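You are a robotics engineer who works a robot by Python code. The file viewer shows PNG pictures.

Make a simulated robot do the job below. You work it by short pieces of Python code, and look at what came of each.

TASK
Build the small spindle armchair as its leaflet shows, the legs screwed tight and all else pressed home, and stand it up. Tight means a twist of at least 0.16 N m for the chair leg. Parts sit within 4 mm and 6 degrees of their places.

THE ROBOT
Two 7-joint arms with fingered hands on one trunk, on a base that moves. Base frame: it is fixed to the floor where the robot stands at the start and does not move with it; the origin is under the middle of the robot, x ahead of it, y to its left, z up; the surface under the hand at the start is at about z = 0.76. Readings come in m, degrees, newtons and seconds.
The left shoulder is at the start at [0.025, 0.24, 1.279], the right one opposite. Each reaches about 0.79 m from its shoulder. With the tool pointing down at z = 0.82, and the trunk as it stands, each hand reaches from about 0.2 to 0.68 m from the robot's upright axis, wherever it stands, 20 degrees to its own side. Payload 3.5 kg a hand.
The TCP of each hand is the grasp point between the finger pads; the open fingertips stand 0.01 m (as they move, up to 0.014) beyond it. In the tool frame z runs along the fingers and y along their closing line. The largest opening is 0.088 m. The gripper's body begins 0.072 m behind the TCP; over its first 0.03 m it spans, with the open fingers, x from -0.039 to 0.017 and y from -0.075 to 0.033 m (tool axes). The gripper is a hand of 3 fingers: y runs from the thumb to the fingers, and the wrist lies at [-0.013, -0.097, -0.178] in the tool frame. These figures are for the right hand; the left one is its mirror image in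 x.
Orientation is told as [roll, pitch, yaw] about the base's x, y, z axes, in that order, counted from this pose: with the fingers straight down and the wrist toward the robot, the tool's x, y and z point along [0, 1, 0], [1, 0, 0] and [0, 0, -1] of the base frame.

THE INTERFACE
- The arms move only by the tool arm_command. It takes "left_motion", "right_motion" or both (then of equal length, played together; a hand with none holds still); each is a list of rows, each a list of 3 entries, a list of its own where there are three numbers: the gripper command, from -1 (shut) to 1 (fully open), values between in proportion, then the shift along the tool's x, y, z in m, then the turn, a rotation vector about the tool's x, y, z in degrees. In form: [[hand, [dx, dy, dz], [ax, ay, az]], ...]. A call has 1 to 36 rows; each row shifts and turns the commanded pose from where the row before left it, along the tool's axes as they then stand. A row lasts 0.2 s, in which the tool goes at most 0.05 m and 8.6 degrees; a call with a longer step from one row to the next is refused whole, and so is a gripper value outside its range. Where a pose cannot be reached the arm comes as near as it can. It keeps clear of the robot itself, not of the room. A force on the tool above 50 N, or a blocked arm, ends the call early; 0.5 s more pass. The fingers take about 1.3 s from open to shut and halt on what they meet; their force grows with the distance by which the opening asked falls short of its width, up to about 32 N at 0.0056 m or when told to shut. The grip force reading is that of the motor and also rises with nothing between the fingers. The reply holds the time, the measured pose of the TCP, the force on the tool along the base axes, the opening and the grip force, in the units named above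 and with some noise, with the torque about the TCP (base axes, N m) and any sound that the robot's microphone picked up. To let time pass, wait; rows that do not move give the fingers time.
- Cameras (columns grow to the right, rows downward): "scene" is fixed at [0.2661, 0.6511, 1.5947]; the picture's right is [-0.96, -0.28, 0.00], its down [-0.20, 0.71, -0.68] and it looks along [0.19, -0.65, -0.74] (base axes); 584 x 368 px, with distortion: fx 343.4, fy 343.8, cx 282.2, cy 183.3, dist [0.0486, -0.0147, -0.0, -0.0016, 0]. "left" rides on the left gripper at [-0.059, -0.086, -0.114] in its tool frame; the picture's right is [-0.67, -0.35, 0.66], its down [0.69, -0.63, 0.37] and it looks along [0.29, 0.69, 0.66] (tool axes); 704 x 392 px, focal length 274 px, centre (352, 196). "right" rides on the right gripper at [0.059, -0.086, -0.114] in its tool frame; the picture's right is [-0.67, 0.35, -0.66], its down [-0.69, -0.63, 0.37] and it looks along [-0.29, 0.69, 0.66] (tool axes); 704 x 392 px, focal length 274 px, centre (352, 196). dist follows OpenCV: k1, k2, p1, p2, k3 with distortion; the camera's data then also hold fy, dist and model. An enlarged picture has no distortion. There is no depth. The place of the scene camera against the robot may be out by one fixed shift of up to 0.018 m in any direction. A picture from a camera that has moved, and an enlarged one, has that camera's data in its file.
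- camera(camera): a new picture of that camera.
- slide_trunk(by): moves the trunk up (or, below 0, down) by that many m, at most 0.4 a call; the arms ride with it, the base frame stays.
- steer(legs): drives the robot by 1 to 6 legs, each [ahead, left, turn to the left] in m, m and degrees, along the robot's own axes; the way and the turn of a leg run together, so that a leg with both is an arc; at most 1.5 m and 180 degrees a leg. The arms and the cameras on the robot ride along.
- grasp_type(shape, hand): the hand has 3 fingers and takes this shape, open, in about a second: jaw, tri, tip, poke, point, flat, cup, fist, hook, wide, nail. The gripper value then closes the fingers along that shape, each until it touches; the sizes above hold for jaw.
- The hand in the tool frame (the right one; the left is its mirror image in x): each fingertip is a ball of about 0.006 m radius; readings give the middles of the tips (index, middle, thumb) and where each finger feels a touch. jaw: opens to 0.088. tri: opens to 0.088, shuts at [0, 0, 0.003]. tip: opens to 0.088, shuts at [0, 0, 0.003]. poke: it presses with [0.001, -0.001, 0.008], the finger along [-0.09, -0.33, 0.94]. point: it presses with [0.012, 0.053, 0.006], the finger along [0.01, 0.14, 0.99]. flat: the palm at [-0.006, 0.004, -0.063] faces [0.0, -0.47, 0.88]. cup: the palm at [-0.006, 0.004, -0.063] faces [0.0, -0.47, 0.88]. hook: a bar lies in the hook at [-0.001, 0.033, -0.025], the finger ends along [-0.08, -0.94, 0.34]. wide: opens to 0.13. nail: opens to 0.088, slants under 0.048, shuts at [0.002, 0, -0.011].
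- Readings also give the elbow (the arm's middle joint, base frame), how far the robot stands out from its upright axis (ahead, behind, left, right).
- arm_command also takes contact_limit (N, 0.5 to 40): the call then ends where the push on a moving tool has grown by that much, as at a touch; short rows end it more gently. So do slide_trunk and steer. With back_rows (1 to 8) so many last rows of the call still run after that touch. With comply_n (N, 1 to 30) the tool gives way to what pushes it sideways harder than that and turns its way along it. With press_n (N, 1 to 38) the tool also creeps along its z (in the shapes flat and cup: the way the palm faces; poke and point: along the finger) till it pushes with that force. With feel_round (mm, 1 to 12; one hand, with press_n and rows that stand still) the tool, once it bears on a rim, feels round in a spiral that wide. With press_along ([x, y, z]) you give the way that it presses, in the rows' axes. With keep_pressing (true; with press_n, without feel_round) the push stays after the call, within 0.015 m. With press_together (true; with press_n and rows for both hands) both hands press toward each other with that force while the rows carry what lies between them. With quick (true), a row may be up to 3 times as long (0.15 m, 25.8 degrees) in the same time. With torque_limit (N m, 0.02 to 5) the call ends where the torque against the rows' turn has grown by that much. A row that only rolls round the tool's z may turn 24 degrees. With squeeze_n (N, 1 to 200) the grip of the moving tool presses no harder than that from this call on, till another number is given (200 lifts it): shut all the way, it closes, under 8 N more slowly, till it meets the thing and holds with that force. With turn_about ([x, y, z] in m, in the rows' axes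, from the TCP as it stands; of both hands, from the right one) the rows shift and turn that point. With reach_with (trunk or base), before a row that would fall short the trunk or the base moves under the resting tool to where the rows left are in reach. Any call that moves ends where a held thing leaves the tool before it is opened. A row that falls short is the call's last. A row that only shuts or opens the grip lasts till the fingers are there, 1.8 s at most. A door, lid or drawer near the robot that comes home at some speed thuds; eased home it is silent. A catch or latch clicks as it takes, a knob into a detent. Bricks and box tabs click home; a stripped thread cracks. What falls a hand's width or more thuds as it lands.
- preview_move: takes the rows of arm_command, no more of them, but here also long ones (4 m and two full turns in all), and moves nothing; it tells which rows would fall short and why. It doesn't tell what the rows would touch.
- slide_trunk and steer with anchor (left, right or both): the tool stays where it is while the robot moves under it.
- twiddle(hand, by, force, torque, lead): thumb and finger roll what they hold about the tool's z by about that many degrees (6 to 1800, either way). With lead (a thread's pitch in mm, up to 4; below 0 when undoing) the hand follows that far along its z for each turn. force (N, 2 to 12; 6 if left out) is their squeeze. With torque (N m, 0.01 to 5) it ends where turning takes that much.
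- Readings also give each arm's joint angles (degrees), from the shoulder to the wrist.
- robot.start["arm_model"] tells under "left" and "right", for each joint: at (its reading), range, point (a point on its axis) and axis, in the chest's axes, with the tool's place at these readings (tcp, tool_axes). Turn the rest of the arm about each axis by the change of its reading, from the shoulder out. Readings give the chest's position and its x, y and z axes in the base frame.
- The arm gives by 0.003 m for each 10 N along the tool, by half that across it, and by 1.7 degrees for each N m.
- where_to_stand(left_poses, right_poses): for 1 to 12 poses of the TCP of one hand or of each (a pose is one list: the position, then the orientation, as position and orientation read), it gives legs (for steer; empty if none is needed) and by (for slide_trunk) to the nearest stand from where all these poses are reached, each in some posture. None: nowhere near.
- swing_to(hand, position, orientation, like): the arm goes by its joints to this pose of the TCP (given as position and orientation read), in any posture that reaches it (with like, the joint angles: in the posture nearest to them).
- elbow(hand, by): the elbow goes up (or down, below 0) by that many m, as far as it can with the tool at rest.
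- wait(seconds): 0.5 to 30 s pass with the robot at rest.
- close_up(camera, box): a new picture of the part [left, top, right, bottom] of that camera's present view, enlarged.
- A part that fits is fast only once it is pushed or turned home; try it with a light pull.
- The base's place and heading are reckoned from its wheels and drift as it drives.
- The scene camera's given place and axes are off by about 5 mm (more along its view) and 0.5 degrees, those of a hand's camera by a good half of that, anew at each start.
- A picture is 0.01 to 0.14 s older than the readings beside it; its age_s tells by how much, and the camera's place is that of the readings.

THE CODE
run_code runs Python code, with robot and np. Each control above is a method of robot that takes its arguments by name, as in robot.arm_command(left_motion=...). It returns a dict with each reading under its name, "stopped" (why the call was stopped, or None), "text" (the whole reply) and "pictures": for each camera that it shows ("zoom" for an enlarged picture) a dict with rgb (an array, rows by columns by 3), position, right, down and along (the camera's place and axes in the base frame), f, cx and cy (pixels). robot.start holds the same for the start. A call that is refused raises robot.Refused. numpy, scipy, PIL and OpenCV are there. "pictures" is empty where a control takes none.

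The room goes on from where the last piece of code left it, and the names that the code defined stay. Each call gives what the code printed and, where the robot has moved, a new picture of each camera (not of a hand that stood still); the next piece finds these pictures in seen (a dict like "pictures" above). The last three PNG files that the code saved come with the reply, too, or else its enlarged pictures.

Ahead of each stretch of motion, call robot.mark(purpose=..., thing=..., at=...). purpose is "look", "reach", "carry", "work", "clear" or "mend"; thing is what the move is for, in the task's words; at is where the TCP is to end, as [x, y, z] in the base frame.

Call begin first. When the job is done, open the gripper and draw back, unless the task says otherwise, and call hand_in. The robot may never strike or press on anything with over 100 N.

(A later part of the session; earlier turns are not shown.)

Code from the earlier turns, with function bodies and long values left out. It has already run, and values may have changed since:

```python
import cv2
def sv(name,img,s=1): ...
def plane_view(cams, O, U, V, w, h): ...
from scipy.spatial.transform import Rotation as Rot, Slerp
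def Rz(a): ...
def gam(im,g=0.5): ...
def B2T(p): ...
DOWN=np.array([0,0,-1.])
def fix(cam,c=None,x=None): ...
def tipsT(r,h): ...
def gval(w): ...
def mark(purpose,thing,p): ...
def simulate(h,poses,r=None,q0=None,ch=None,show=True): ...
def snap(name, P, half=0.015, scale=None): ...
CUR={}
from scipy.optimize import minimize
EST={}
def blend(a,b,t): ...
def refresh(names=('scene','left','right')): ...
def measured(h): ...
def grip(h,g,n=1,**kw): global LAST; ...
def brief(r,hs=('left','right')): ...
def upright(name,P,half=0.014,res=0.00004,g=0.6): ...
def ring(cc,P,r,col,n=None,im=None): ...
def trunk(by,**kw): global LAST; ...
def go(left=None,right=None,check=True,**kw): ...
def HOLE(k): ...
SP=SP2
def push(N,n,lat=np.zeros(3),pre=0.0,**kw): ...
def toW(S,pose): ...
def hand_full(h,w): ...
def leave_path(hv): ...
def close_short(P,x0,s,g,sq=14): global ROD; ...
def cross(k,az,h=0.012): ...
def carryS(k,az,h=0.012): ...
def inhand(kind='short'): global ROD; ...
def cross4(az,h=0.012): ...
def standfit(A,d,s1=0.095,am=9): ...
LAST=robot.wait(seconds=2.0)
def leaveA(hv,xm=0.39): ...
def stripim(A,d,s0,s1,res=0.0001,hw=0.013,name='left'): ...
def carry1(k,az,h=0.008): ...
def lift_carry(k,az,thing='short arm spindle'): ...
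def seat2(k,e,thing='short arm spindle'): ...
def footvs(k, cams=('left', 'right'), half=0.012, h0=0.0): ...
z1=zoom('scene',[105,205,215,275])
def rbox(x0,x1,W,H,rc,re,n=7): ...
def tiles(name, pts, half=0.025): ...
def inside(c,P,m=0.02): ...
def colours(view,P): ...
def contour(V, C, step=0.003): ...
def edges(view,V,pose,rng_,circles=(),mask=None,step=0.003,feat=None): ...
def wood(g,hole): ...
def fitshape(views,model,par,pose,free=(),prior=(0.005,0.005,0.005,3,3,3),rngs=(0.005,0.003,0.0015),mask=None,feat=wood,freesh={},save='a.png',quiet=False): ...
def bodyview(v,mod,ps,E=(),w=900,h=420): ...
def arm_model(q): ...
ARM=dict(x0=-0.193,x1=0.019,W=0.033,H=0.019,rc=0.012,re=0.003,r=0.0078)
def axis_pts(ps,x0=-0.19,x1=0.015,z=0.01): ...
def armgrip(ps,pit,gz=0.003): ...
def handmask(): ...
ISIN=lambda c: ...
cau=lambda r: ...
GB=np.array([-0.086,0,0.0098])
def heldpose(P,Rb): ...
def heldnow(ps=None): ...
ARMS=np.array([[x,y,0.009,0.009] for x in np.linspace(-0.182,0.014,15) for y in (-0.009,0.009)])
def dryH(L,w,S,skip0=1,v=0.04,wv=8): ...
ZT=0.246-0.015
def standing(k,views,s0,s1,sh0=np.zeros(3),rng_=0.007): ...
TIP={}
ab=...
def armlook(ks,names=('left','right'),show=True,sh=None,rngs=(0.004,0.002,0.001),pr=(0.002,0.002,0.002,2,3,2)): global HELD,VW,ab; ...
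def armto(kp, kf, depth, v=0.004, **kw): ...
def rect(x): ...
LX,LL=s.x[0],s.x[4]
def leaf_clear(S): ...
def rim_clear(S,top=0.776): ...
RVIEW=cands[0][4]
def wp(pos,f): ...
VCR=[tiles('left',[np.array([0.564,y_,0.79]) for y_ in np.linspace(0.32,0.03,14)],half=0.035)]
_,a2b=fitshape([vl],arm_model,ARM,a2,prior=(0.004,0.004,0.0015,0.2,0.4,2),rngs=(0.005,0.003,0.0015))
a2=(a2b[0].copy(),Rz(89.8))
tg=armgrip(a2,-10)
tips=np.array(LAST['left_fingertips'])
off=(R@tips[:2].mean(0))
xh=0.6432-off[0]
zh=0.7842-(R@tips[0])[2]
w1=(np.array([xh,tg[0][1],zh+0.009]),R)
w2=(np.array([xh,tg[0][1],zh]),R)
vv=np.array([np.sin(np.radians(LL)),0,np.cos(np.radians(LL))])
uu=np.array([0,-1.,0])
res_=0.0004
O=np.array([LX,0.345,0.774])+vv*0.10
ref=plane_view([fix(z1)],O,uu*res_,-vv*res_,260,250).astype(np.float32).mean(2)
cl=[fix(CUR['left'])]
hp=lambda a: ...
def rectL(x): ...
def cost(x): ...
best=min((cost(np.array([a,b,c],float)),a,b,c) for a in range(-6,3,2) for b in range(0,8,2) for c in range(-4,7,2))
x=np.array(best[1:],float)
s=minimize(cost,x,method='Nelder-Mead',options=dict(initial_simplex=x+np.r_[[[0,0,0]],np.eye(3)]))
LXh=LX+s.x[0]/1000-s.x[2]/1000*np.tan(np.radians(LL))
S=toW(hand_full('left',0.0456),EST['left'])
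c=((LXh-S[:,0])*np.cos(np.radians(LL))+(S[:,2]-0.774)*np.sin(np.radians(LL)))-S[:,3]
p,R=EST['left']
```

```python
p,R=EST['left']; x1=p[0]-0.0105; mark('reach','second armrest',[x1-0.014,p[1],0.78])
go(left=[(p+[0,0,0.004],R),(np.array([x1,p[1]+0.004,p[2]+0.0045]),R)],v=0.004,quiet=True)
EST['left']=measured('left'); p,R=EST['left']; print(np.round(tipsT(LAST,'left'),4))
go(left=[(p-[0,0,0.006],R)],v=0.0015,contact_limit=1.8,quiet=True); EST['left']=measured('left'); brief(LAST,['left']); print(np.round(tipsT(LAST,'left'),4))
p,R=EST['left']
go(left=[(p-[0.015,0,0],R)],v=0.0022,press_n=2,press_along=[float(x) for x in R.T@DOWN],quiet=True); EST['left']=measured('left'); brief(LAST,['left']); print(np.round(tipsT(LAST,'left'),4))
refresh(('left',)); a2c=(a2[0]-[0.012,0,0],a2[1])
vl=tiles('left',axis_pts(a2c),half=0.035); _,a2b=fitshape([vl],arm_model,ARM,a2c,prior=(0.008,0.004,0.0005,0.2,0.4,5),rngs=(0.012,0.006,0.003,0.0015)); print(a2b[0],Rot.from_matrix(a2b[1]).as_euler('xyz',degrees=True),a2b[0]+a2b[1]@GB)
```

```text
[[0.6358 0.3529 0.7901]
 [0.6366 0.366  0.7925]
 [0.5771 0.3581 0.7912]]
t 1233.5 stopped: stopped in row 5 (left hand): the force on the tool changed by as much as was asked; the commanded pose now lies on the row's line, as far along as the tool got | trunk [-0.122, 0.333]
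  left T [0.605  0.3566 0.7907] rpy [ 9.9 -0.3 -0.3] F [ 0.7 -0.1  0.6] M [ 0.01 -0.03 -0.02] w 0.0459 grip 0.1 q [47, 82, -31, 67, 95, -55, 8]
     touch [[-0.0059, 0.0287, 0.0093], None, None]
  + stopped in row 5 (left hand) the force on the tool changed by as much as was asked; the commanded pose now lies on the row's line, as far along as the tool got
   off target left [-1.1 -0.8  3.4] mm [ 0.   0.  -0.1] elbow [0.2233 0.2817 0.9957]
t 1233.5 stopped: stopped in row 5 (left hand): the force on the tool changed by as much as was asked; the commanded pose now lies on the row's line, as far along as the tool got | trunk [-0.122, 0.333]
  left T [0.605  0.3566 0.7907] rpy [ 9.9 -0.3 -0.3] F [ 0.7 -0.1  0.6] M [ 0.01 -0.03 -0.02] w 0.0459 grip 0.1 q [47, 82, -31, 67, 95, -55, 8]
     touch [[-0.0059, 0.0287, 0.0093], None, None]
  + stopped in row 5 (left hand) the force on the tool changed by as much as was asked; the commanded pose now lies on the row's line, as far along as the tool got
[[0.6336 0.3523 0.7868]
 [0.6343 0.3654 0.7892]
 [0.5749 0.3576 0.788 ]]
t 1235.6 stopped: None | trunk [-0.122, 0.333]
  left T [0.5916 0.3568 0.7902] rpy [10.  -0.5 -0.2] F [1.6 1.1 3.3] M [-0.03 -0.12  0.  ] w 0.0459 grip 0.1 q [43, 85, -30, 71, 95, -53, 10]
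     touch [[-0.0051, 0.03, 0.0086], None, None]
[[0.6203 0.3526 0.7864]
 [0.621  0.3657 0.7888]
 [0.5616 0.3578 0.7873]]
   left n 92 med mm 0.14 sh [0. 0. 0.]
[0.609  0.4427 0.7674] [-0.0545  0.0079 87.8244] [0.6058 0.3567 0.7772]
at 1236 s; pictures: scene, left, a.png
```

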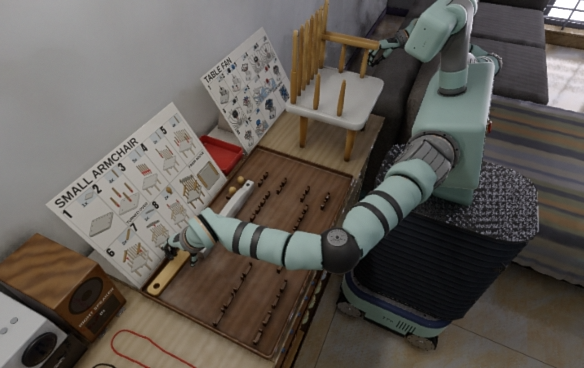

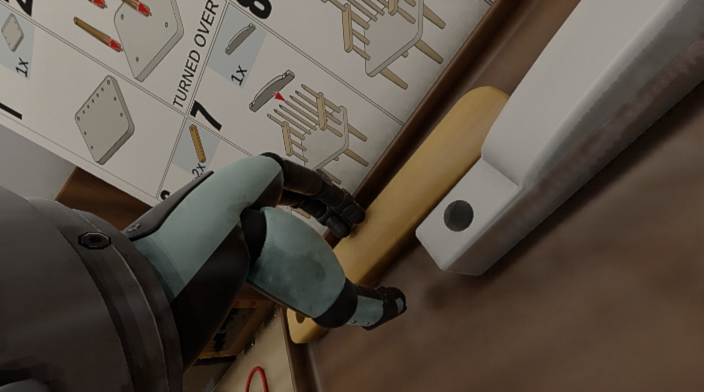

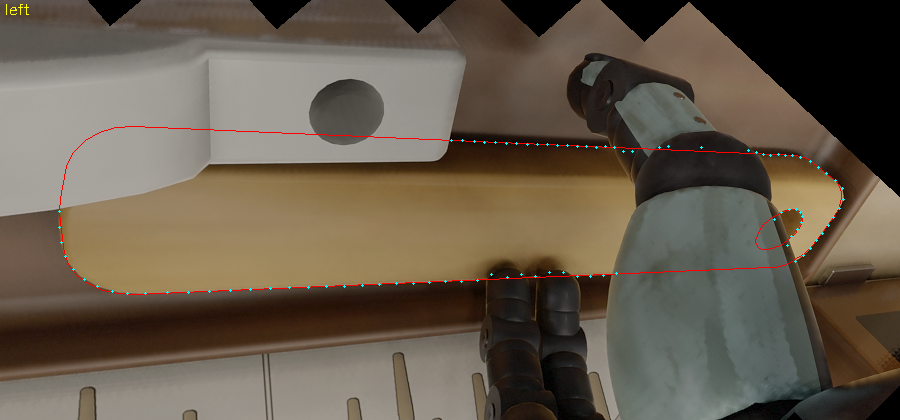

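```python
p,R=EST['left']; a2=(a2b[0].copy(),Rz(89.5)); R2=armgrip(a2,-10)[1]; yg=0.3545
go(left=[(p+[0.001,0,0.004],R),(np.array([0.6035,yg,0.7935]),R2)],v=0.005,gl=gval(0.0415),hold=1,quiet=True); EST['left']=measured('left'); print(np.round(tipsT(LAST,'left'),4))
dx=0.6308-tipsT(LAST,'left')[:2,0].mean(); p,R=EST['left']
go(left=[(np.array([p[0]+dx,yg,0.785]),R2),(np.array([p[0]+dx-0.002,yg,0.7785]),R2)],v=0.0025,contact_limit=2.5,hold=1,quiet=True); EST['left']=measured('left'); brief(LAST,['left']); print(np.round(tipsT(LAST,'left'),4))
```

```text
[[0.6317 0.3521 0.787 ]
 [0.6331 0.3652 0.7908]
 [0.5785 0.3564 0.7898]]
t 1239.0 stopped: stopped in row 8 (left hand): the force on the tool changed by as much as was asked; the commanded pose now lies on the row's line, as far along as the tool got | trunk [-0.122, 0.333]
  left T [0.6008 0.3532 0.7798] rpy [10.1  0.4 -0.8] F [-0.2  0.1  2.2] M [ 0.02 -0.07 -0.03] w 0.0411 grip 0.0 q [45, 82, -31, 69, 94, -54, 9]
     touch [None, [0.0096, 0.0387, 0.0004], None]
  + stopped in row 8 (left hand) the force on the tool changed by as much as was asked; the commanded pose now lies on the row's line, as far along as the tool got
   off target left [-0.2 -1.2  2.6] mm [ 0.1  0.5 -0.3] elbow [0.2185 0.2838 0.9944]
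t 1239.0 stopped: stopped in row 8 (left hand): the force on the tool changed by as much as was asked; the commanded pose now lies on the row's line, as far along as the tool got | trunk [-0.122, 0.333]
  left T [0.6008 0.3532 0.7798] rpy [10.1  0.4 -0.8] F [-0.2  0.1  2.2] M [ 0.02 -0.07 -0.03] w 0.0411 grip 0.0 q [45, 82, -31, 69, 94, -54, 9]
     touch [None, [0.0096, 0.0387, 0.0004], None]
  + stopped in row 8 (left hand) the force on the tool changed by as much as was asked; the commanded pose now lies on the row's line, as far along as the tool got
[[0.6274 0.3491 0.7746]
 [0.6259 0.3623 0.778 ]
 [0.5728 0.3539 0.7781]]
at 1239 s; pictures: scene, left
```

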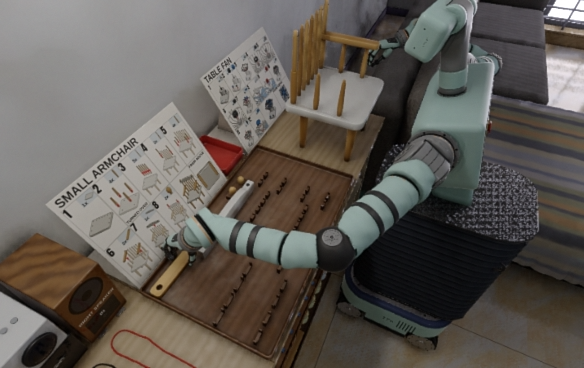

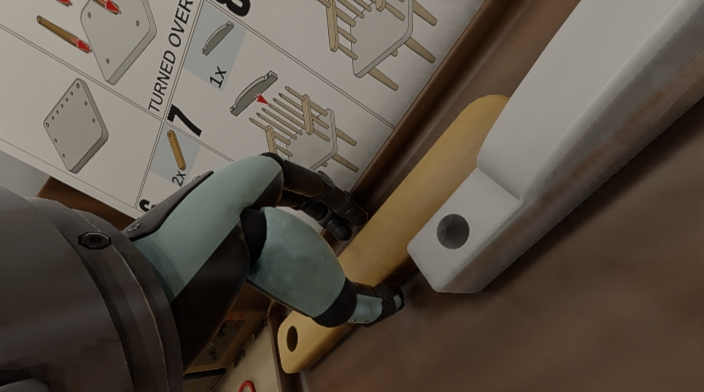

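```python
p,R=EST['left']
go(left=[(p+[0,0.0005,0],R)],v=0.003,gl=gval(0.037),quiet=True); go(left=[(p+[0,0.001,-0.002],R)],v=0.002,contact_limit=2.5,quiet=True); brief(LAST,['left'])
grip('left',-1,n=2,squeeze_n=20); EST['left']=measured('left'); refresh(('left',)); a2c=(np.array([0.602,0.4427,0.7668]),Rz(89))
vl=tiles('left',axis_pts(a2c),half=0.035); _,a2b=fitshape([vl],arm_model,ARM,a2c,prior=(0.004,0.003,0.001,0.5,0.5,3),rngs=(0.005,0.003,0.0015)); print(a2b[0],Rot.from_matrix(a2b[1]).as_euler('xyz',degrees=True))
p,R=EST['left']; print('touch in body',np.round((p+np.array(LAST['left_touch'])@R.T-a2b[0])@a2b[1]*1000,1))
HELD=(R.T@(a2b[0]-p),R.T@a2b[1])
```

```text
t 1241.1 stopped: stopped in row 3 (left hand): the force on the tool changed by as much as was asked; the commanded pose now lies on the row's line, as far along as the tool got | trunk [-0.122, 0.333]
  left T [0.5993 0.3551 0.7813] rpy [10.1  0.4 -0.7] F [-1.   0.8  2.4] M [ 0.01 -0.07  0.04] w 0.0366 grip 0.0 q [45, 82, -31, 68, 94, -54, 8]
     touch [None, [0.0081, 0.0381, 0.0001], None]
  + stopped in row 3 (left hand) the force on the tool changed by as much as was asked; the commanded pose now lies on the row's line, as far along as the tool got
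   off target left [0.  0.6 2.6] mm [-0.  -0.1  0.1] elbow [0.2179 0.2844 0.9915]
t 1241.1 stopped: stopped in row 3 (left hand): the force on the tool changed by as much as was asked; the commanded pose now lies on the row's line, as far along as the tool got | trunk [-0.122, 0.333]
  left T [0.5993 0.3551 0.7813] rpy [10.1  0.4 -0.7] F [-1.   0.8  2.4] M [ 0.01 -0.07  0.04] w 0.0366 grip 0.0 q [45, 82, -31, 68, 94, -54, 8]
     touch [None, [0.0081, 0.0381, 0.0001], None]
  + stopped in row 3 (left hand) the force on the tool changed by as much as was asked; the commanded pose now lies on the row's line, as far along as the tool got
t 1242.3 stopped: None | trunk [-0.122, 0.333]
  left T [0.6016 0.3551 0.7796] rpy [10.   0.5 -0.8] F [ 0.3 -0.5 -0.3] mean [-0.04  0.23  0.94] M [-0.03  0.02 -0.01] w 0.0259 grip 20.4 q [45, 82, -31, 68, 94, -54, 8]
     touch [[-0.006, 0.0158, 0.0025], [0.0097, 0.0163, 0.0033], [-0.0008, -0.0171, 0.002]]
     tips [[-0.0068, 0.0192, 0.0025], [0.0099, 0.0199, 0.0024], [0.0, -0.0209, 0.0021]]
   left n 105 med mm 0.01 sh [0. 0. 0.]
[0.6038 0.4422 0.7673] [-0.073  -0.0885 88.0477]
touch in body [[-92.9 -16.    9.6]
 [-77.3 -16.2  11.5]
 [-88.5  17.   11.3]]
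at 1242 s; pictures: scene, left, a.png
```

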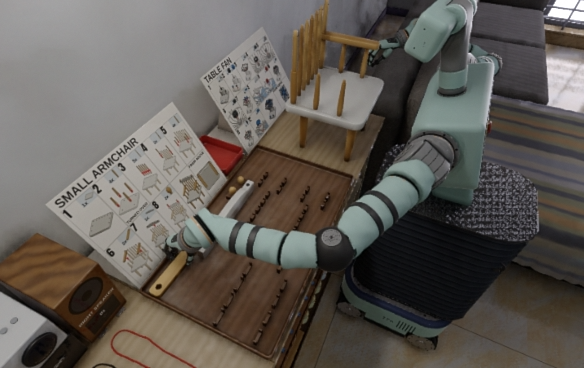

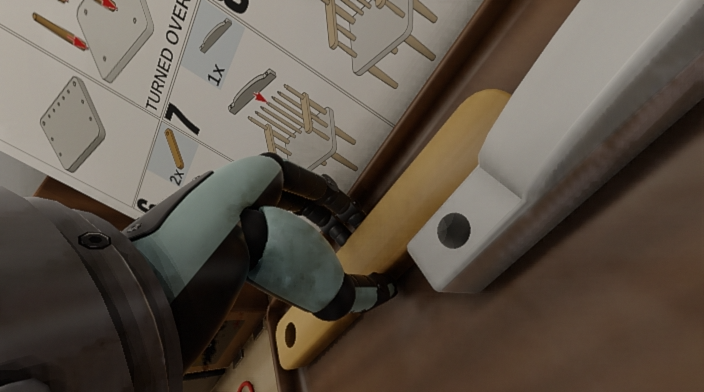

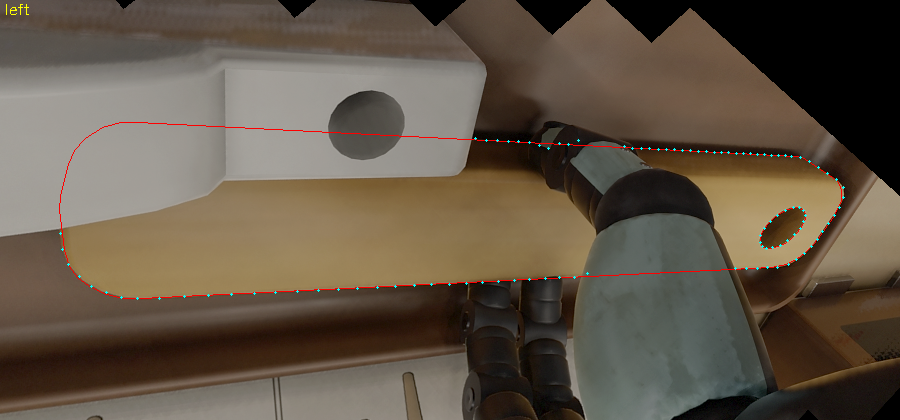

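```python
p,R=EST['left']; t=heldpose(HOLE('hP1')+[0,0,ZT+0.012],SP[1]); mark('carry','second armrest',t[0])
go(left=[(p+[0.0015,0,0.03],R)],v=0.01,quiet=True); brief(LAST,['left']); assert not LAST['stopped'] and all(LAST['left_touch'])
go(left=[(p+[0.0,0,0.07],R),(np.array([0.53,0.29,0.89]),Rz(-12)@R)],v=0.035,smooth=1,quiet=True); assert not LAST['stopped']
trunk(0.16); brief(LAST,['left','right'])
for h in ('left','right'): EST[h]=measured(h)
p,R=EST['left']; t0=(t[0]+[-0.003,0,0.005],t[1])
def wp(pos,f): return (np.array(pos,float),blend((p,R),t,f)[1])
L=[wp([0.46,0.12,1.15],0.45),wp([0.41,-0.06,1.215],0.85),wp([0.42,-0.18,1.222],1),t0]
lg=dryH(L+[(t[0]-[0,0,0.135],t[1])],0.03,ARMS)
```

```text
t 1244.1 stopped: None | trunk [-0.122, 0.333]
  left T [0.6009 0.3554 0.8107] rpy [10.   0.5 -0.8] F [ 0.9  0.8 -0.2] M [-0.01  0.01 -0.04] w 0.0258 grip 19.6 q [47, 84, -30, 69, 96, -58, 10]
     touch [[-0.0062, 0.0164, 0.0028], [0.0108, 0.0162, 0.0026], [0.0003, -0.0172, 0.0018]]
chest [-0.006  -0.2305  1.2067] None
t 1248.3 stopped: None | trunk [-0.282, 0.173]
  left T [0.5293 0.2889 1.0478] rpy [  9.9   0.4 -12.6] F [-0.  -0.5 -1.4] M [0.   0.03 0.01] w 0.0256 grip 20.1 q [39, 85, -27, 82, 102, -68, 10]
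     touch [[-0.0043, 0.0156, 0.0034], [0.0093, 0.0163, 0.003], [-0.001, -0.0169, 0.0014]]
  right T [ 0.3787 -0.5855  1.0974] rpy [  0.4 -30.1  37.4] F [-0.   0.2 -0.3] M [-0.02 -0.    0.  ] w 0.0028 grip 0.1 q [-18, 67, 35, 126, 120, -56, -11]
left hand ('hA1_', 9) [281, 299, 318, 296, 266, 235, 207, 183, 158, 137, 115, 97, 84, 72, 66, 45, 17, 9]
left err 0.0001 margin 27 body 0.165 low elbow [0.3163 0.1404 1.1534] q end [ 69.  44. -43. 109. 110. -89.   8.]
    room clearance of forearm (0.308, array([0.3163, 0.1404, 1.1534]), 'table')
   forearm ('hP1_', 113)
   every row is in reach 19 hands 319
   held [261, 278, 297, 284, 264, 241, 218, 199, 183, 172, 134, 93, 50, 16, -2, -7, -7, -7, -8]
   q [[37, 89, -24, 92, 109, -70, 7], [46, 92, -21, 108, 126, -81, 4], [69, 77, -28, 115, 136, -95, 12], [86, 52, -39, 106, 133, -98, 14], [72, 44, -43, 109, 113, -90, 9]]
at 1248 s; pictures: scene, right, left
```

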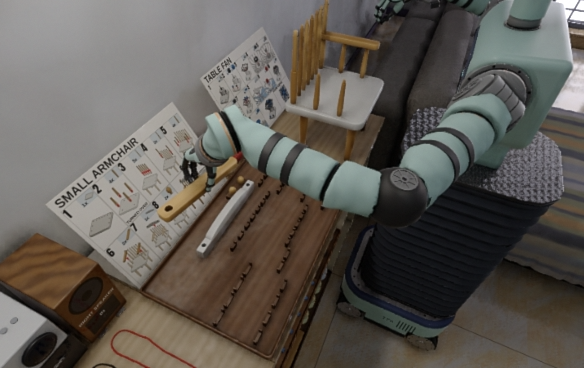

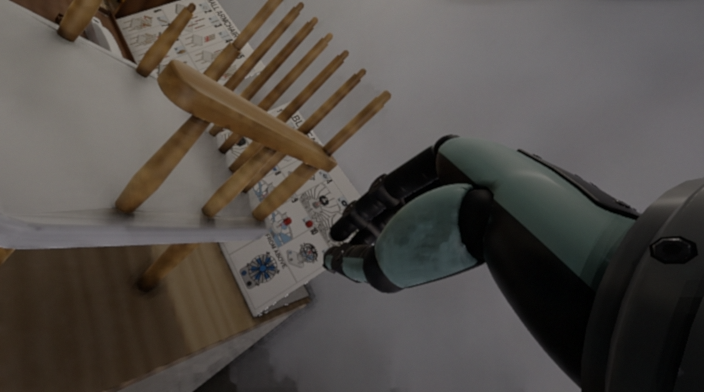

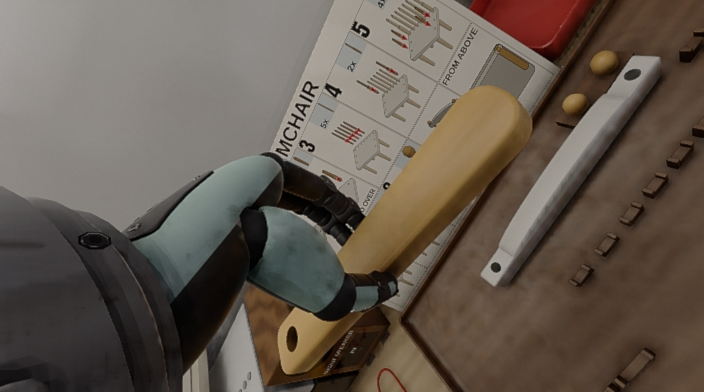

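```python
refresh(); VCR.append(tiles('left',[np.array([0.564,y_,0.79]) for y_ in np.linspace(0.32,0.03,14)]+[np.array([0.6,y_,0.79]) for y_ in (0.04,0.09)],half=0.035))
print('right elbow',B2T(np.array(LAST['right_elbow'])))
LR=[blend(EST['right'],RVIEW,f) for f in (0.4,0.8,1,1)]; q_,lg=simulate('right',LR)
go(left=L,right=LR,v=0.04,w=8,smooth=1,hold=1,quiet=True)
for h in ('left','right'): EST[h]=measured(h)
brief(LAST,['left','right']); print('right elbow',B2T(np.array(LAST['right_elbow'])))
SHR={'right':np.zeros(3)}
armlook({'hP1':(0.13,0.238),'hA2':(0.05,0.135)},rngs=(0.007,0.004,0.002,0.001),pr=(0.003,0.003,0.003,3,3,3))
```

```text
right elbow [-0.0216 -0.758   1.108 ]
right err 0.0000 margin 21 body 0.213 low elbow [-0.0128 -0.7254  1.0477] q end [-13.  55.  30. 119. 139. -58. -20.]
    room clearance of forearm (0.128, array([-0.0128, -0.7254,  1.0477]), 'sofa')
t 1252.7 stopped: None | trunk [-0.282, 0.173]
  left T [ 0.4365 -0.2006  1.22  ] rpy [  9.9   1.2 -88.8] F [ 0.7  0.2 -1.6] M [0.01 0.01 0.04] w 0.0249 grip 20.6 q [89, 48, -42, 101, 131, -98, 14]
     touch [[-0.0047, 0.0156, 0.0034], [0.0092, 0.0158, 0.0035], [-0.0003, -0.0166, 0.0018]]
  right T [ 0.3738 -0.5671  1.103 ] rpy [ 24.2 -44.1  27.5] F [ 0.1 -0.1 -0.9] M [-0.02  0.01  0.  ] w 0.0028 grip 0.0 q [-13, 54, 31, 120, 138, -58, -19]
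right elbow [-0.0164 -0.7252  1.045 ]
armrest [ 0.5233 -0.1984  1.2049] rpy [1.4 1.1 1.4] slip mm [ 0.3  2.3 -1.7] sh [array([ 0.1,  0.7, -0.6])]
hP1 tip [ 0.5281 -0.1994  1.1899] vs model mm [-0.1  0.7 -0. ] tilt [0.  0.1] [('l', 7.7), ('r', 7.9)]
      hP1 axis in armrest, off its hole mm [ 4.8 -1.1] tip over underside -16.9
hA2 tip [ 0.3734 -0.2016  1.0808] vs model mm [-0.4 -1.1 -0. ] tilt [0.  0.3] [('l', 7.1), ('r', 6.5)]
      hA2 axis in armrest, off its hole mm [4.5 1.2] tip over underside -129.0
at 1253 s; pictures: scene, right, left, a.png
```

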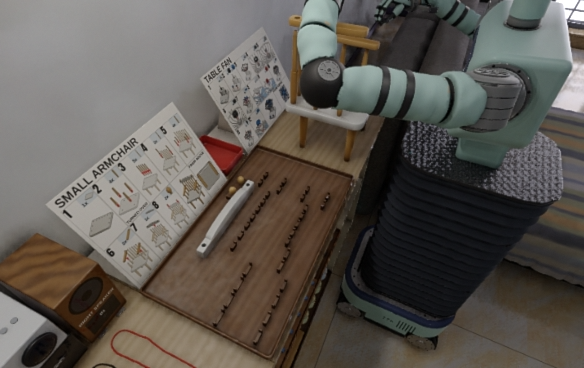

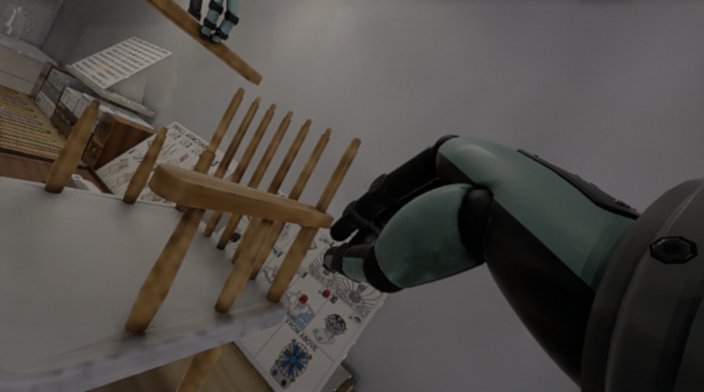

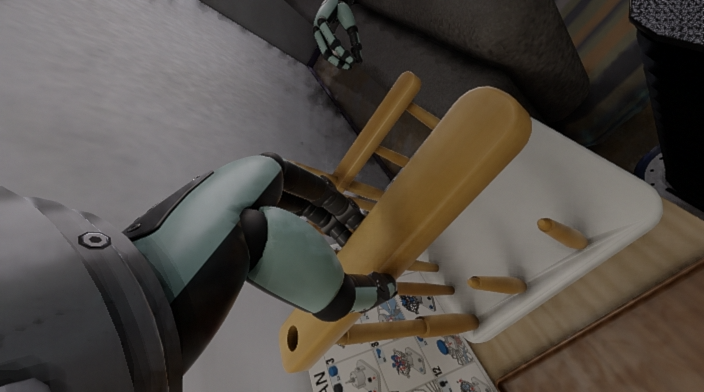

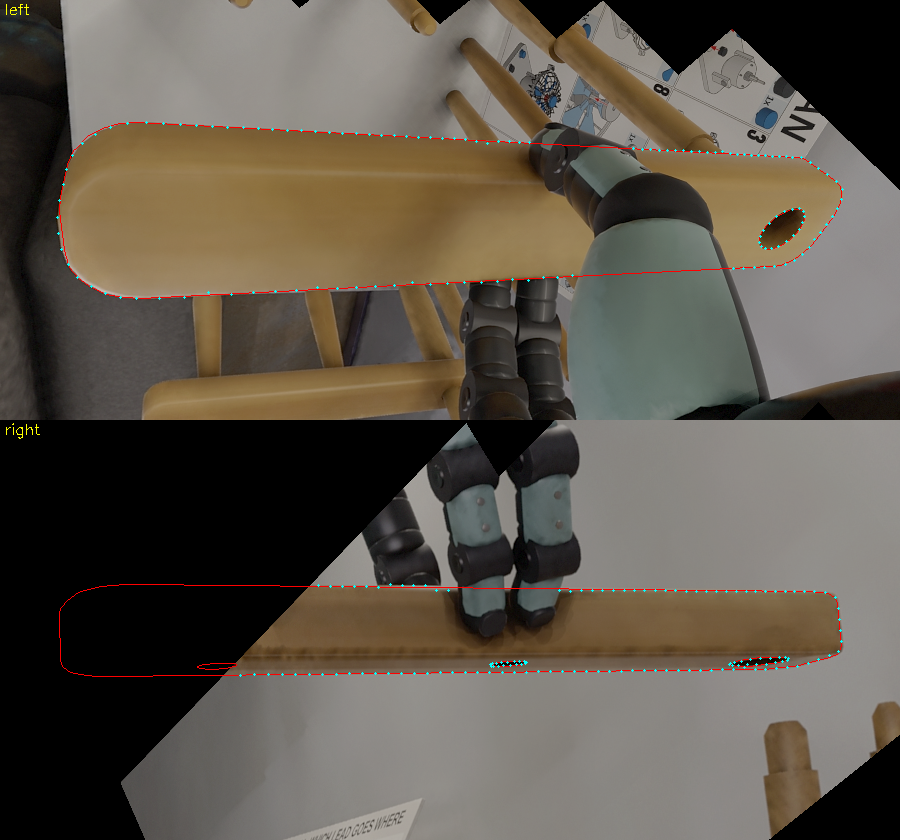

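```python
RC=Rz(0.5); w1=heldpose(TIP['hP1']+[0,0,0.007],RC); w2=heldpose(TIP['hP1']-[0,0,0.009],RC)
go(left=[w1],v=0.006,w=1.5,quiet=True); EST['left']=measured('left')
go(left=[(w1[0]-[0,0,0.003],w1[1]),w2],v=0.004,w=1.5,hold=1,contact_limit=2.5,quiet=True); EST['left']=measured('left'); brief(LAST,['left'])
armlook({'hP1':(0.13,0.218),'hA2':(0.05,0.135)})
```

```text
t 1255.5 stopped: None | trunk [-0.282, 0.173]
  left T [ 0.4404 -0.2001  1.1911] rpy [ 10.8   0.1 -90. ] F [ 0.2 -0.6 -0.2] M [0.03 0.01 0.  ] w 0.0241 grip 20.1 q [84, 47, -41, 104, 126, -96, 10]
     touch [[-0.0053, 0.0162, 0.0049], [0.0089, 0.0163, 0.0026], [-0.0003, -0.0173, 0.0016]]
armrest [ 0.5287 -0.2022  1.1791] rpy [ 1.  -0.8 -1.3] slip mm [ 0.5 -2.   1.2] sh [array([ 0.4, -0.1, -0.9])]
hP1 tip [ 0.5284 -0.2     1.1899] vs model mm [ 0.2  0.1 -0. ] tilt [0.1 0.2] [('l', 7.5), ('r', 8.0)]
      hP1 axis in armrest, off its hole mm [-0.4  2.2] tip over underside 8.7
hA2 tip [ 0.3735 -0.2027  1.0808] vs model mm [-0.3 -2.1 -0. ] tilt [0.  0.2] [('l', 7.4), ('r', 6.6)]
      hA2 axis in armrest, off its hole mm [-0.7 -3.6] tip over underside -98.0
at 1256 s; pictures: scene, left, a.png
```

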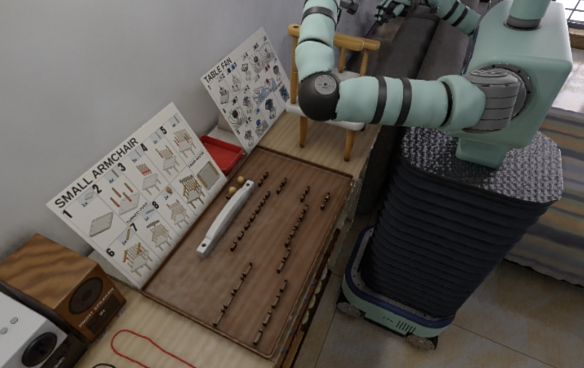

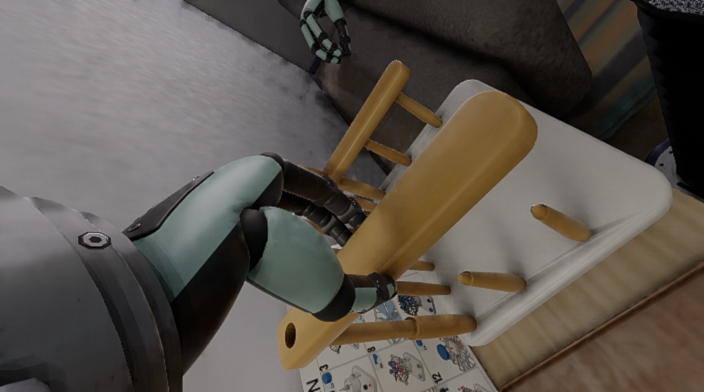

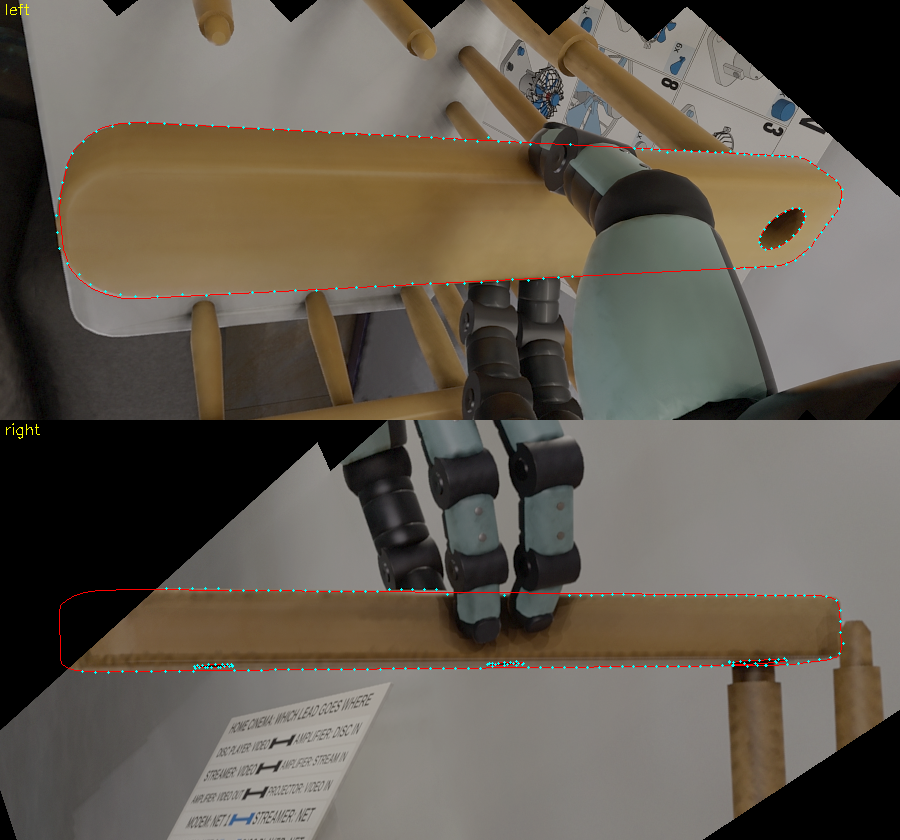

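```python
TIP['hA2'][1]=TIP['hP1'][1]-0.0009
armto('hP1','hA2',0.011,v=0.002,hold=2,contact_limit=2.5)
armlook({'hP1':(0.13,0.218),'hA2':(0.05,0.135)})
def holecheck(k):
    ims=[]
    for v in VW:
        cc=upright(v['name'],ab[0]+[0,0,0.004],half=0.022,res=0.00007); ring(cc,ab[0],ARM['r'],(255,0,0)); ring(cc,ab[0]+ab[1][:,2]*ARM['H'],ARM['r'],(255,0,0)); ring(cc,TIP[k]-[0,0,0.014],0.0075,(0,255,0)); ims.append(cc['rgb'])
    sv('b.png',np.hstack(ims))
holecheck('hP1')
```

```text
t 1256.7 stopped: None | trunk [-0.282, 0.173]
  left T [ 0.441  -0.2012  1.1914] rpy [ 10.2  -1.4 -88.5] F [ 0.5  0.9 -0.8] mean [-0.02  0.16 -0.61] M [0.01 0.01 0.02] w 0.0241 grip 19.7 q [83, 48, -40, 104, 125, -94, 12]
     touch [[-0.0058, 0.0153, 0.0042], [0.0089, 0.0164, 0.003], [0.0014, -0.0179, 0.0019]]
armrest [ 0.5291 -0.2012  1.1777] rpy [-0.4 -0.1  0.2] slip mm [ 0.  -0.2 -0.2] sh [array([ 0.8, -0.7, -0. ])]
hP1 tip [ 0.5292 -0.2003  1.1899] vs model mm [ 0.9 -0.3 -0. ] tilt [0.1 0.2] [('l', 7.1), ('r', 8.0)]
      hP1 axis in armrest, off its hole mm [0.  0.8] tip over underside 10.2
hA2 tip [ 0.374  -0.2033  1.0808] vs model mm [ 0.2 -2.7 -0. ] tilt [0.1 0.3] [('l', 6.8), ('r', 6.7)]
      hA2 axis in armrest, off its hole mm [-0.5 -1.1] tip over underside -98.8
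at 1257 s; pictures: scene, a.png, b.png
```

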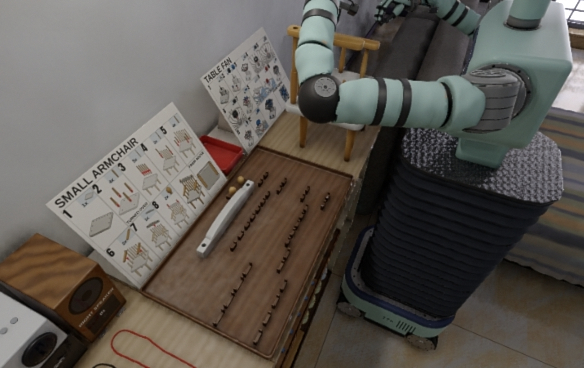

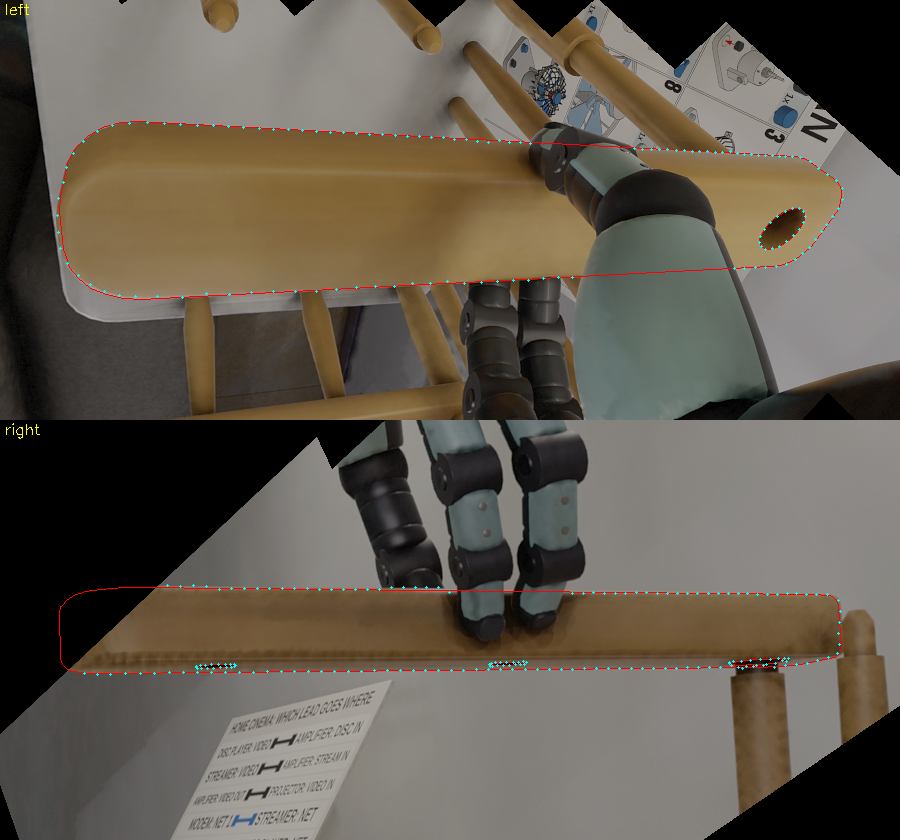

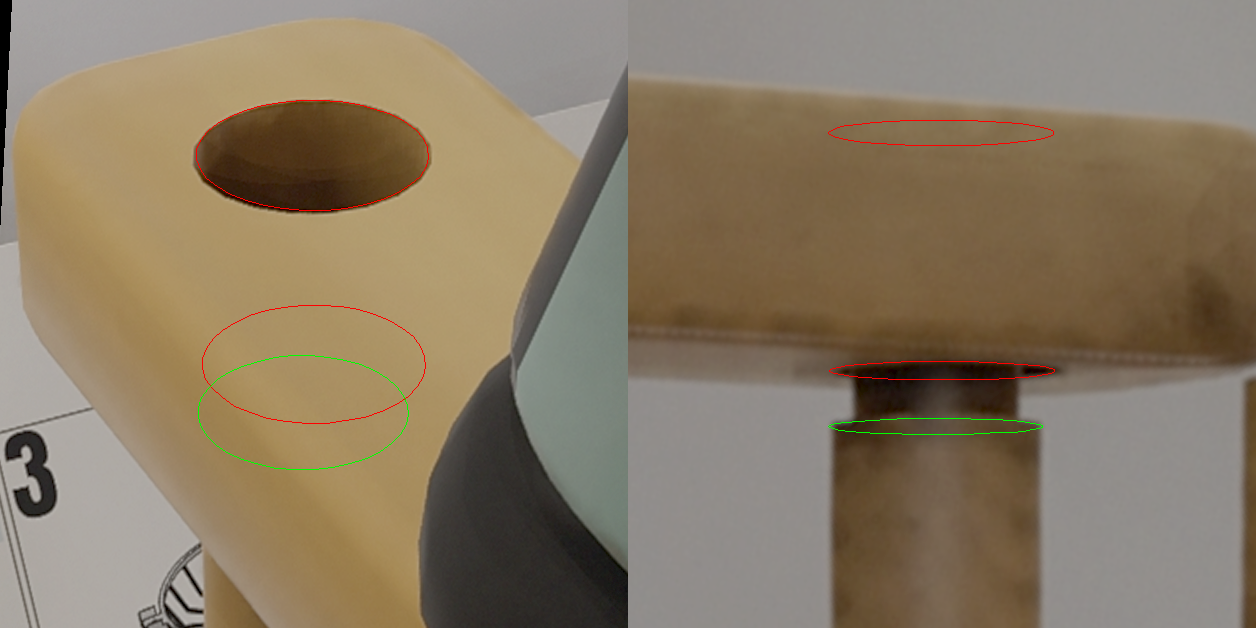

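```python
p,R=EST['left']; R2=Rz(0.4)@R
go(left=[(p+[0,0.0002,-0.001],R2),(p+[0,0.0002,-0.013],R2)],v=0.002,contact_limit=2,quiet=True); EST['left']=measured('left'); brief(LAST,['left'])
armlook({'hP1':(0.13,0.205),'hA2':(0.05,0.135)},pr=(0.002,0.002,0.004,2,5,2),rngs=(0.006,0.003,0.002,0.001))
```

```text
t 1258.6 stopped: None | trunk [-0.282, 0.173]
  left T [ 0.4401 -0.2003  1.1783] rpy [ 10.2  -1.3 -88. ] F [ 0.3 -0.  -1.1] M [ 0.01 -0.04 -0.01] w 0.0241 grip 20.1 q [82, 48, -41, 106, 123, -93, 12]
     touch [[-0.0068, 0.0161, 0.0051], [0.0089, 0.0164, 0.0026], [0.0011, -0.0171, 0.001]]
armrest [ 0.5283 -0.1993  1.1654] rpy [-0.3  0.   0.6] slip mm [ 0.1 -0.  -0. ] sh [array([ 0.1, -0.4,  0.1])]
hP1 tip [ 0.5284 -0.1996  1.1899] vs model mm [ 0.2  0.5 -0. ] tilt [0.1 0.1] [('l', 7.3), ('r', 8.2)]
      hP1 axis in armrest, off its hole mm [ 0.1 -0.3] tip over underside 22.5
hA2 tip [ 0.3736 -0.2015  1.0808] vs model mm [-0.2 -1.  -0. ] tilt [0.  0.2] [('l', 7.1), ('r', 6.6)]
      hA2 axis in armrest, off its hole mm [-0.2 -0.3] tip over underside -86.7
at 1259 s; pictures: scene, left, a.png
```

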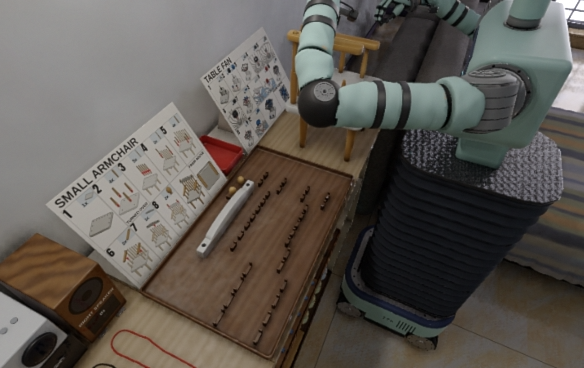

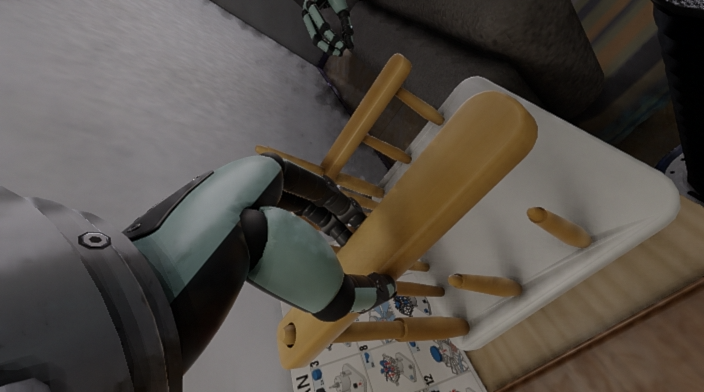

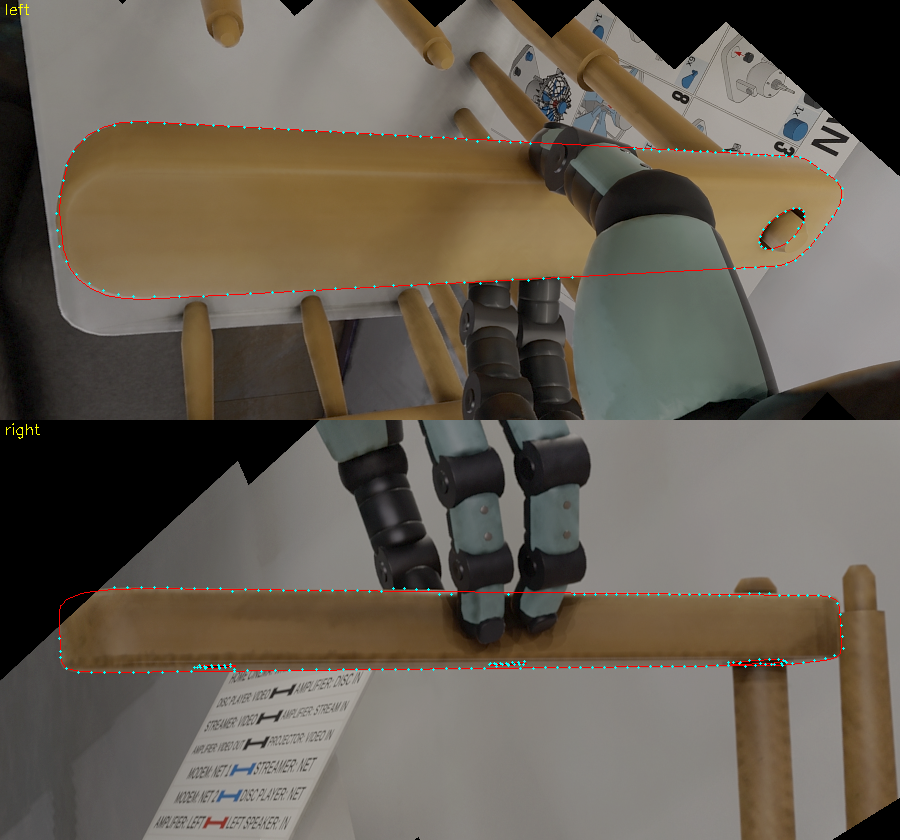

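```python
p,R=EST['left']
go(left=[(p-[0,0,0.04],R)],v=0.005,contact_limit=2.2,quiet=True); EST['left']=measured('left'); brief(LAST,['left'])
armlook({'hP1':(0.13,0.17),'hA2':(0.05,0.135)},pr=(0.002,0.002,0.004,2,5,2),rngs=(0.006,0.003,0.002,0.001))
pitch=Rot.from_matrix(ab[1]).as_euler('xyz',degrees=True)[1]
if not LAST['stopped'] and abs(pitch)<1.2:
    p,R=EST['left']; go(left=[(p-[0,0,ab[0][2]-TIP['hA2'][2]-0.005],R)],v=0.005,contact_limit=2.2,hold=1,quiet=True); EST['left']=measured('left'); brief(LAST,['left'])
    armlook({'hP1':(0.17,0.23),'hA2':(0.03,0.115),'hA1':(0.03,0.11)},pr=(0.002,0.002,0.004,2,5,2),rngs=(0.006,0.003,0.002,0.001))
```

```text
t 1261.0 stopped: None | trunk [-0.282, 0.173]
  left T [ 0.4404 -0.2001  1.1376] rpy [ 10.1  -1.3 -88.1] F [-0.  -0.5 -1.9] M [0.01 0.01 0.01] w 0.0239 grip 20.5 q [76, 47, -42, 108, 118, -90, 10]
     touch [[-0.006, 0.0157, 0.0043], [0.0076, 0.0163, 0.0027], [-0.0003, -0.0167, 0.0022]]
armrest [ 0.5279 -0.1993  1.1232] rpy [-0.2  0.3  0.9] slip mm [-0.8  0.4 -0.7] sh [array([-0.5, -2.1, -1.8])]
hP1 tip [ 0.5284 -0.2008  1.1899] vs model mm [ 0.1 -0.7 -0. ] tilt [-0.2 -0.3] [('l', 6.1), ('r', 8.2)]
      hP1 axis in armrest, off its hole mm [ 0.7 -1.2] tip over underside 64.6
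hA2 tip [ 0.3735 -0.2016  1.0808] vs model mm [-0.3 -1.1 -0. ] tilt [0.  0.3] [('l', 7.6), ('r', 6.2)]
      hA2 axis in armrest, off its hole mm [0.2 0.3] tip over underside -45.2
t 1263.3 stopped: None | trunk [-0.282, 0.173]
  left T [ 0.4417 -0.2002  1.0965] rpy [ 10.1  -1.3 -88.1] F [ 0.4 -0.6 -1. ] M [ 0.   -0.01  0.01] w 0.0239 grip 20.0 q [70, 46, -42, 110, 112, -88, 8]
     touch [[-0.006, 0.0162, 0.0037], [0.0078, 0.0164, 0.002], [0.0004, -0.0166, 0.0021]]
armrest [ 0.5289 -0.1989  1.0839] rpy [-0.6 -0.2  0.7] slip mm [ 0.1 -0.3  0.7] sh [array([ 0.6, -2.6, -1.3])]
hP1 tip [ 0.5305 -0.1995  1.1899] vs model mm [2.2 0.6 0. ] tilt [0.2 0.3] [('l', 6.3), ('r', 8.2)]
      hP1 axis in armrest, off its hole mm [ 1.2 -1. ] tip over underside 104.0
hA2 tip [ 0.3749 -0.2013  1.0808] vs model mm [ 1.1 -0.8 -0. ] tilt [0.1 0.5] [('l', 6.9), ('r', 5.6)]
      hA2 axis in armrest, off its hole mm [ 0.4 -0.3] tip over underside -4.6
hA1 tip [ 0.4531 -0.2005  1.0808] vs model mm [ 1.3 -0.2  0. ] tilt [0.  0.2] [('l', 7.1), ('r', 7.9)]
      hA1 axis in armrest, off its hole mm [ 0.7 -0.6] tip over underside -4.8
at 1263 s; pictures: scene, left, a.png
```

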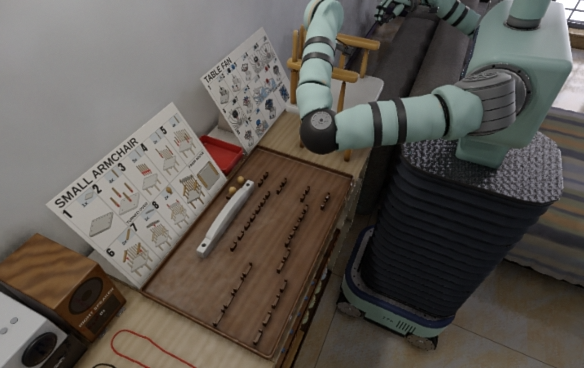

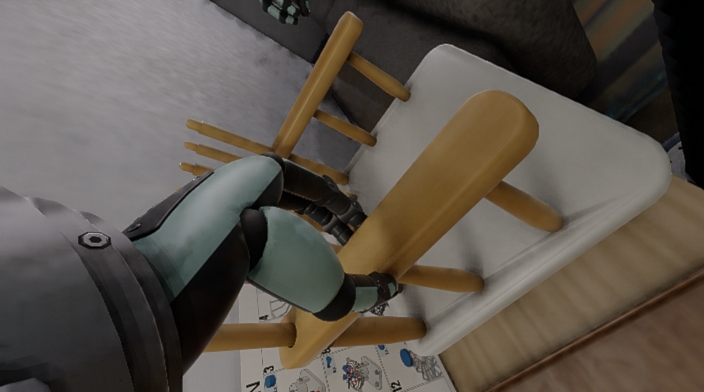

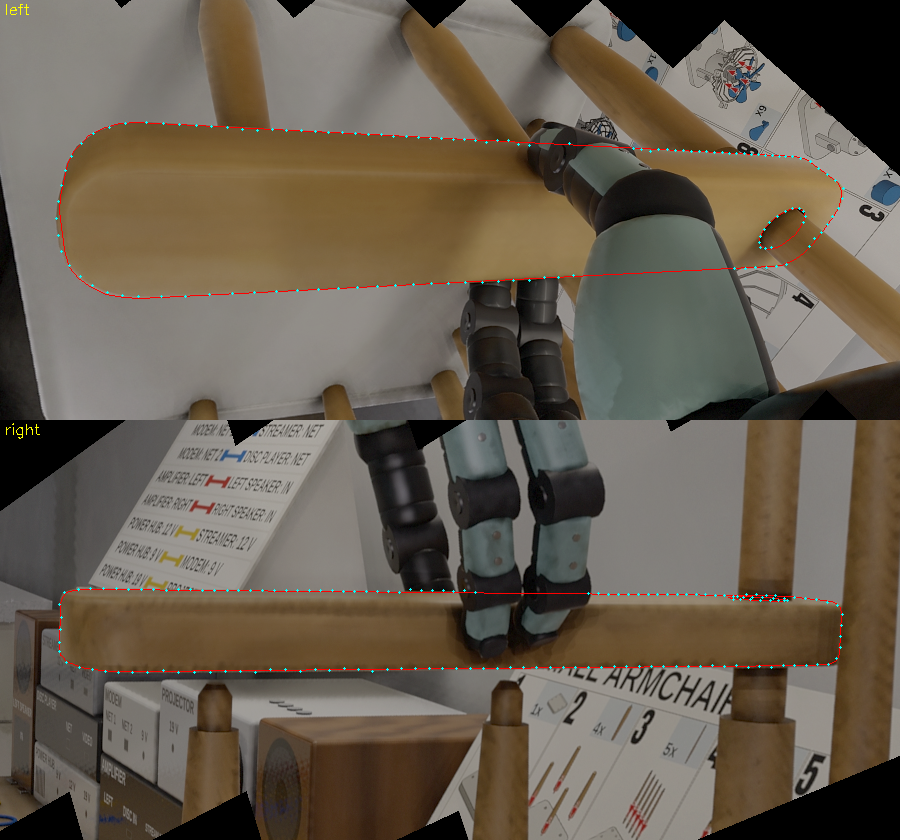

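```python
p,R=EST['left']; mark('work','second armrest',p-[0,0,0.016])
go(left=[(p+[0.0003,-0.0003,-0.002],R),(p+[0.0003,-0.0003,-0.012],R)],v=0.002,contact_limit=3,quiet=True); EST['left']=measured('left'); brief(LAST,['left'])
if not LAST['stopped']: push(14,7)
armlook({'hA2':(0.03,0.10)},pr=(0.002,0.002,0.004,2,5,2),rngs=(0.005,0.002,0.001))
```

```text
t 1265.1 stopped: None | trunk [-0.282, 0.173]
  left T [ 0.4404 -0.2004  1.0862] rpy [ 10.1  -1.3 -88.2] F [-1.3  0.4 -1.1] M [-0.01  0.02 -0.07] w 0.0239 grip 19.9 q [69, 45, -42, 110, 110, -88, 7]
     touch [[-0.0043, 0.0158, 0.0029], [0.008, 0.0163, 0.0031], [0.0004, -0.0177, 0.0011]]
t 1266.8 stopped: None | trunk [-0.282, 0.173]
  left T [ 0.4399 -0.2005  1.0802] rpy [ 10.2  -1.2 -87.7] F [ 0.5  1.1 13.4] mean [ 0.57  0.93 10.28] M [ 0.06 -0.02 -0.01] w 0.0245 grip 19.7 q [68, 45, -42, 111, 109, -87, 7]
     touch [[-0.0043, 0.0161, 0.0028], [0.0082, 0.016, 0.003], [0.0015, -0.017, 0.0023]]
  + heard snap
     went mm [-0.7  0.8 -5.7] tips [[-0.0035, 0.0181, 0.0022], [0.0093, 0.0186, 0.0032], [0.0015, -0.0212, 0.0016]] ['heard: snap']
armrest [ 0.5283 -0.198   1.0682] rpy [0.  0.  1.1] slip mm [1.1 0.3 1.1] sh [array([-1.1, -1.6, -1.3])]
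hA2 tip [ 0.3736 -0.2009  1.0808] vs model mm [-0.2 -0.4 -0. ] tilt [0.2 0.5] [('l', 6.2), ('r', 5.3)]
      hA2 axis in armrest, off its hole mm [-0.2 -0.1] tip over underside 10.5
at 1267 s; pictures: scene, left, a.png
```

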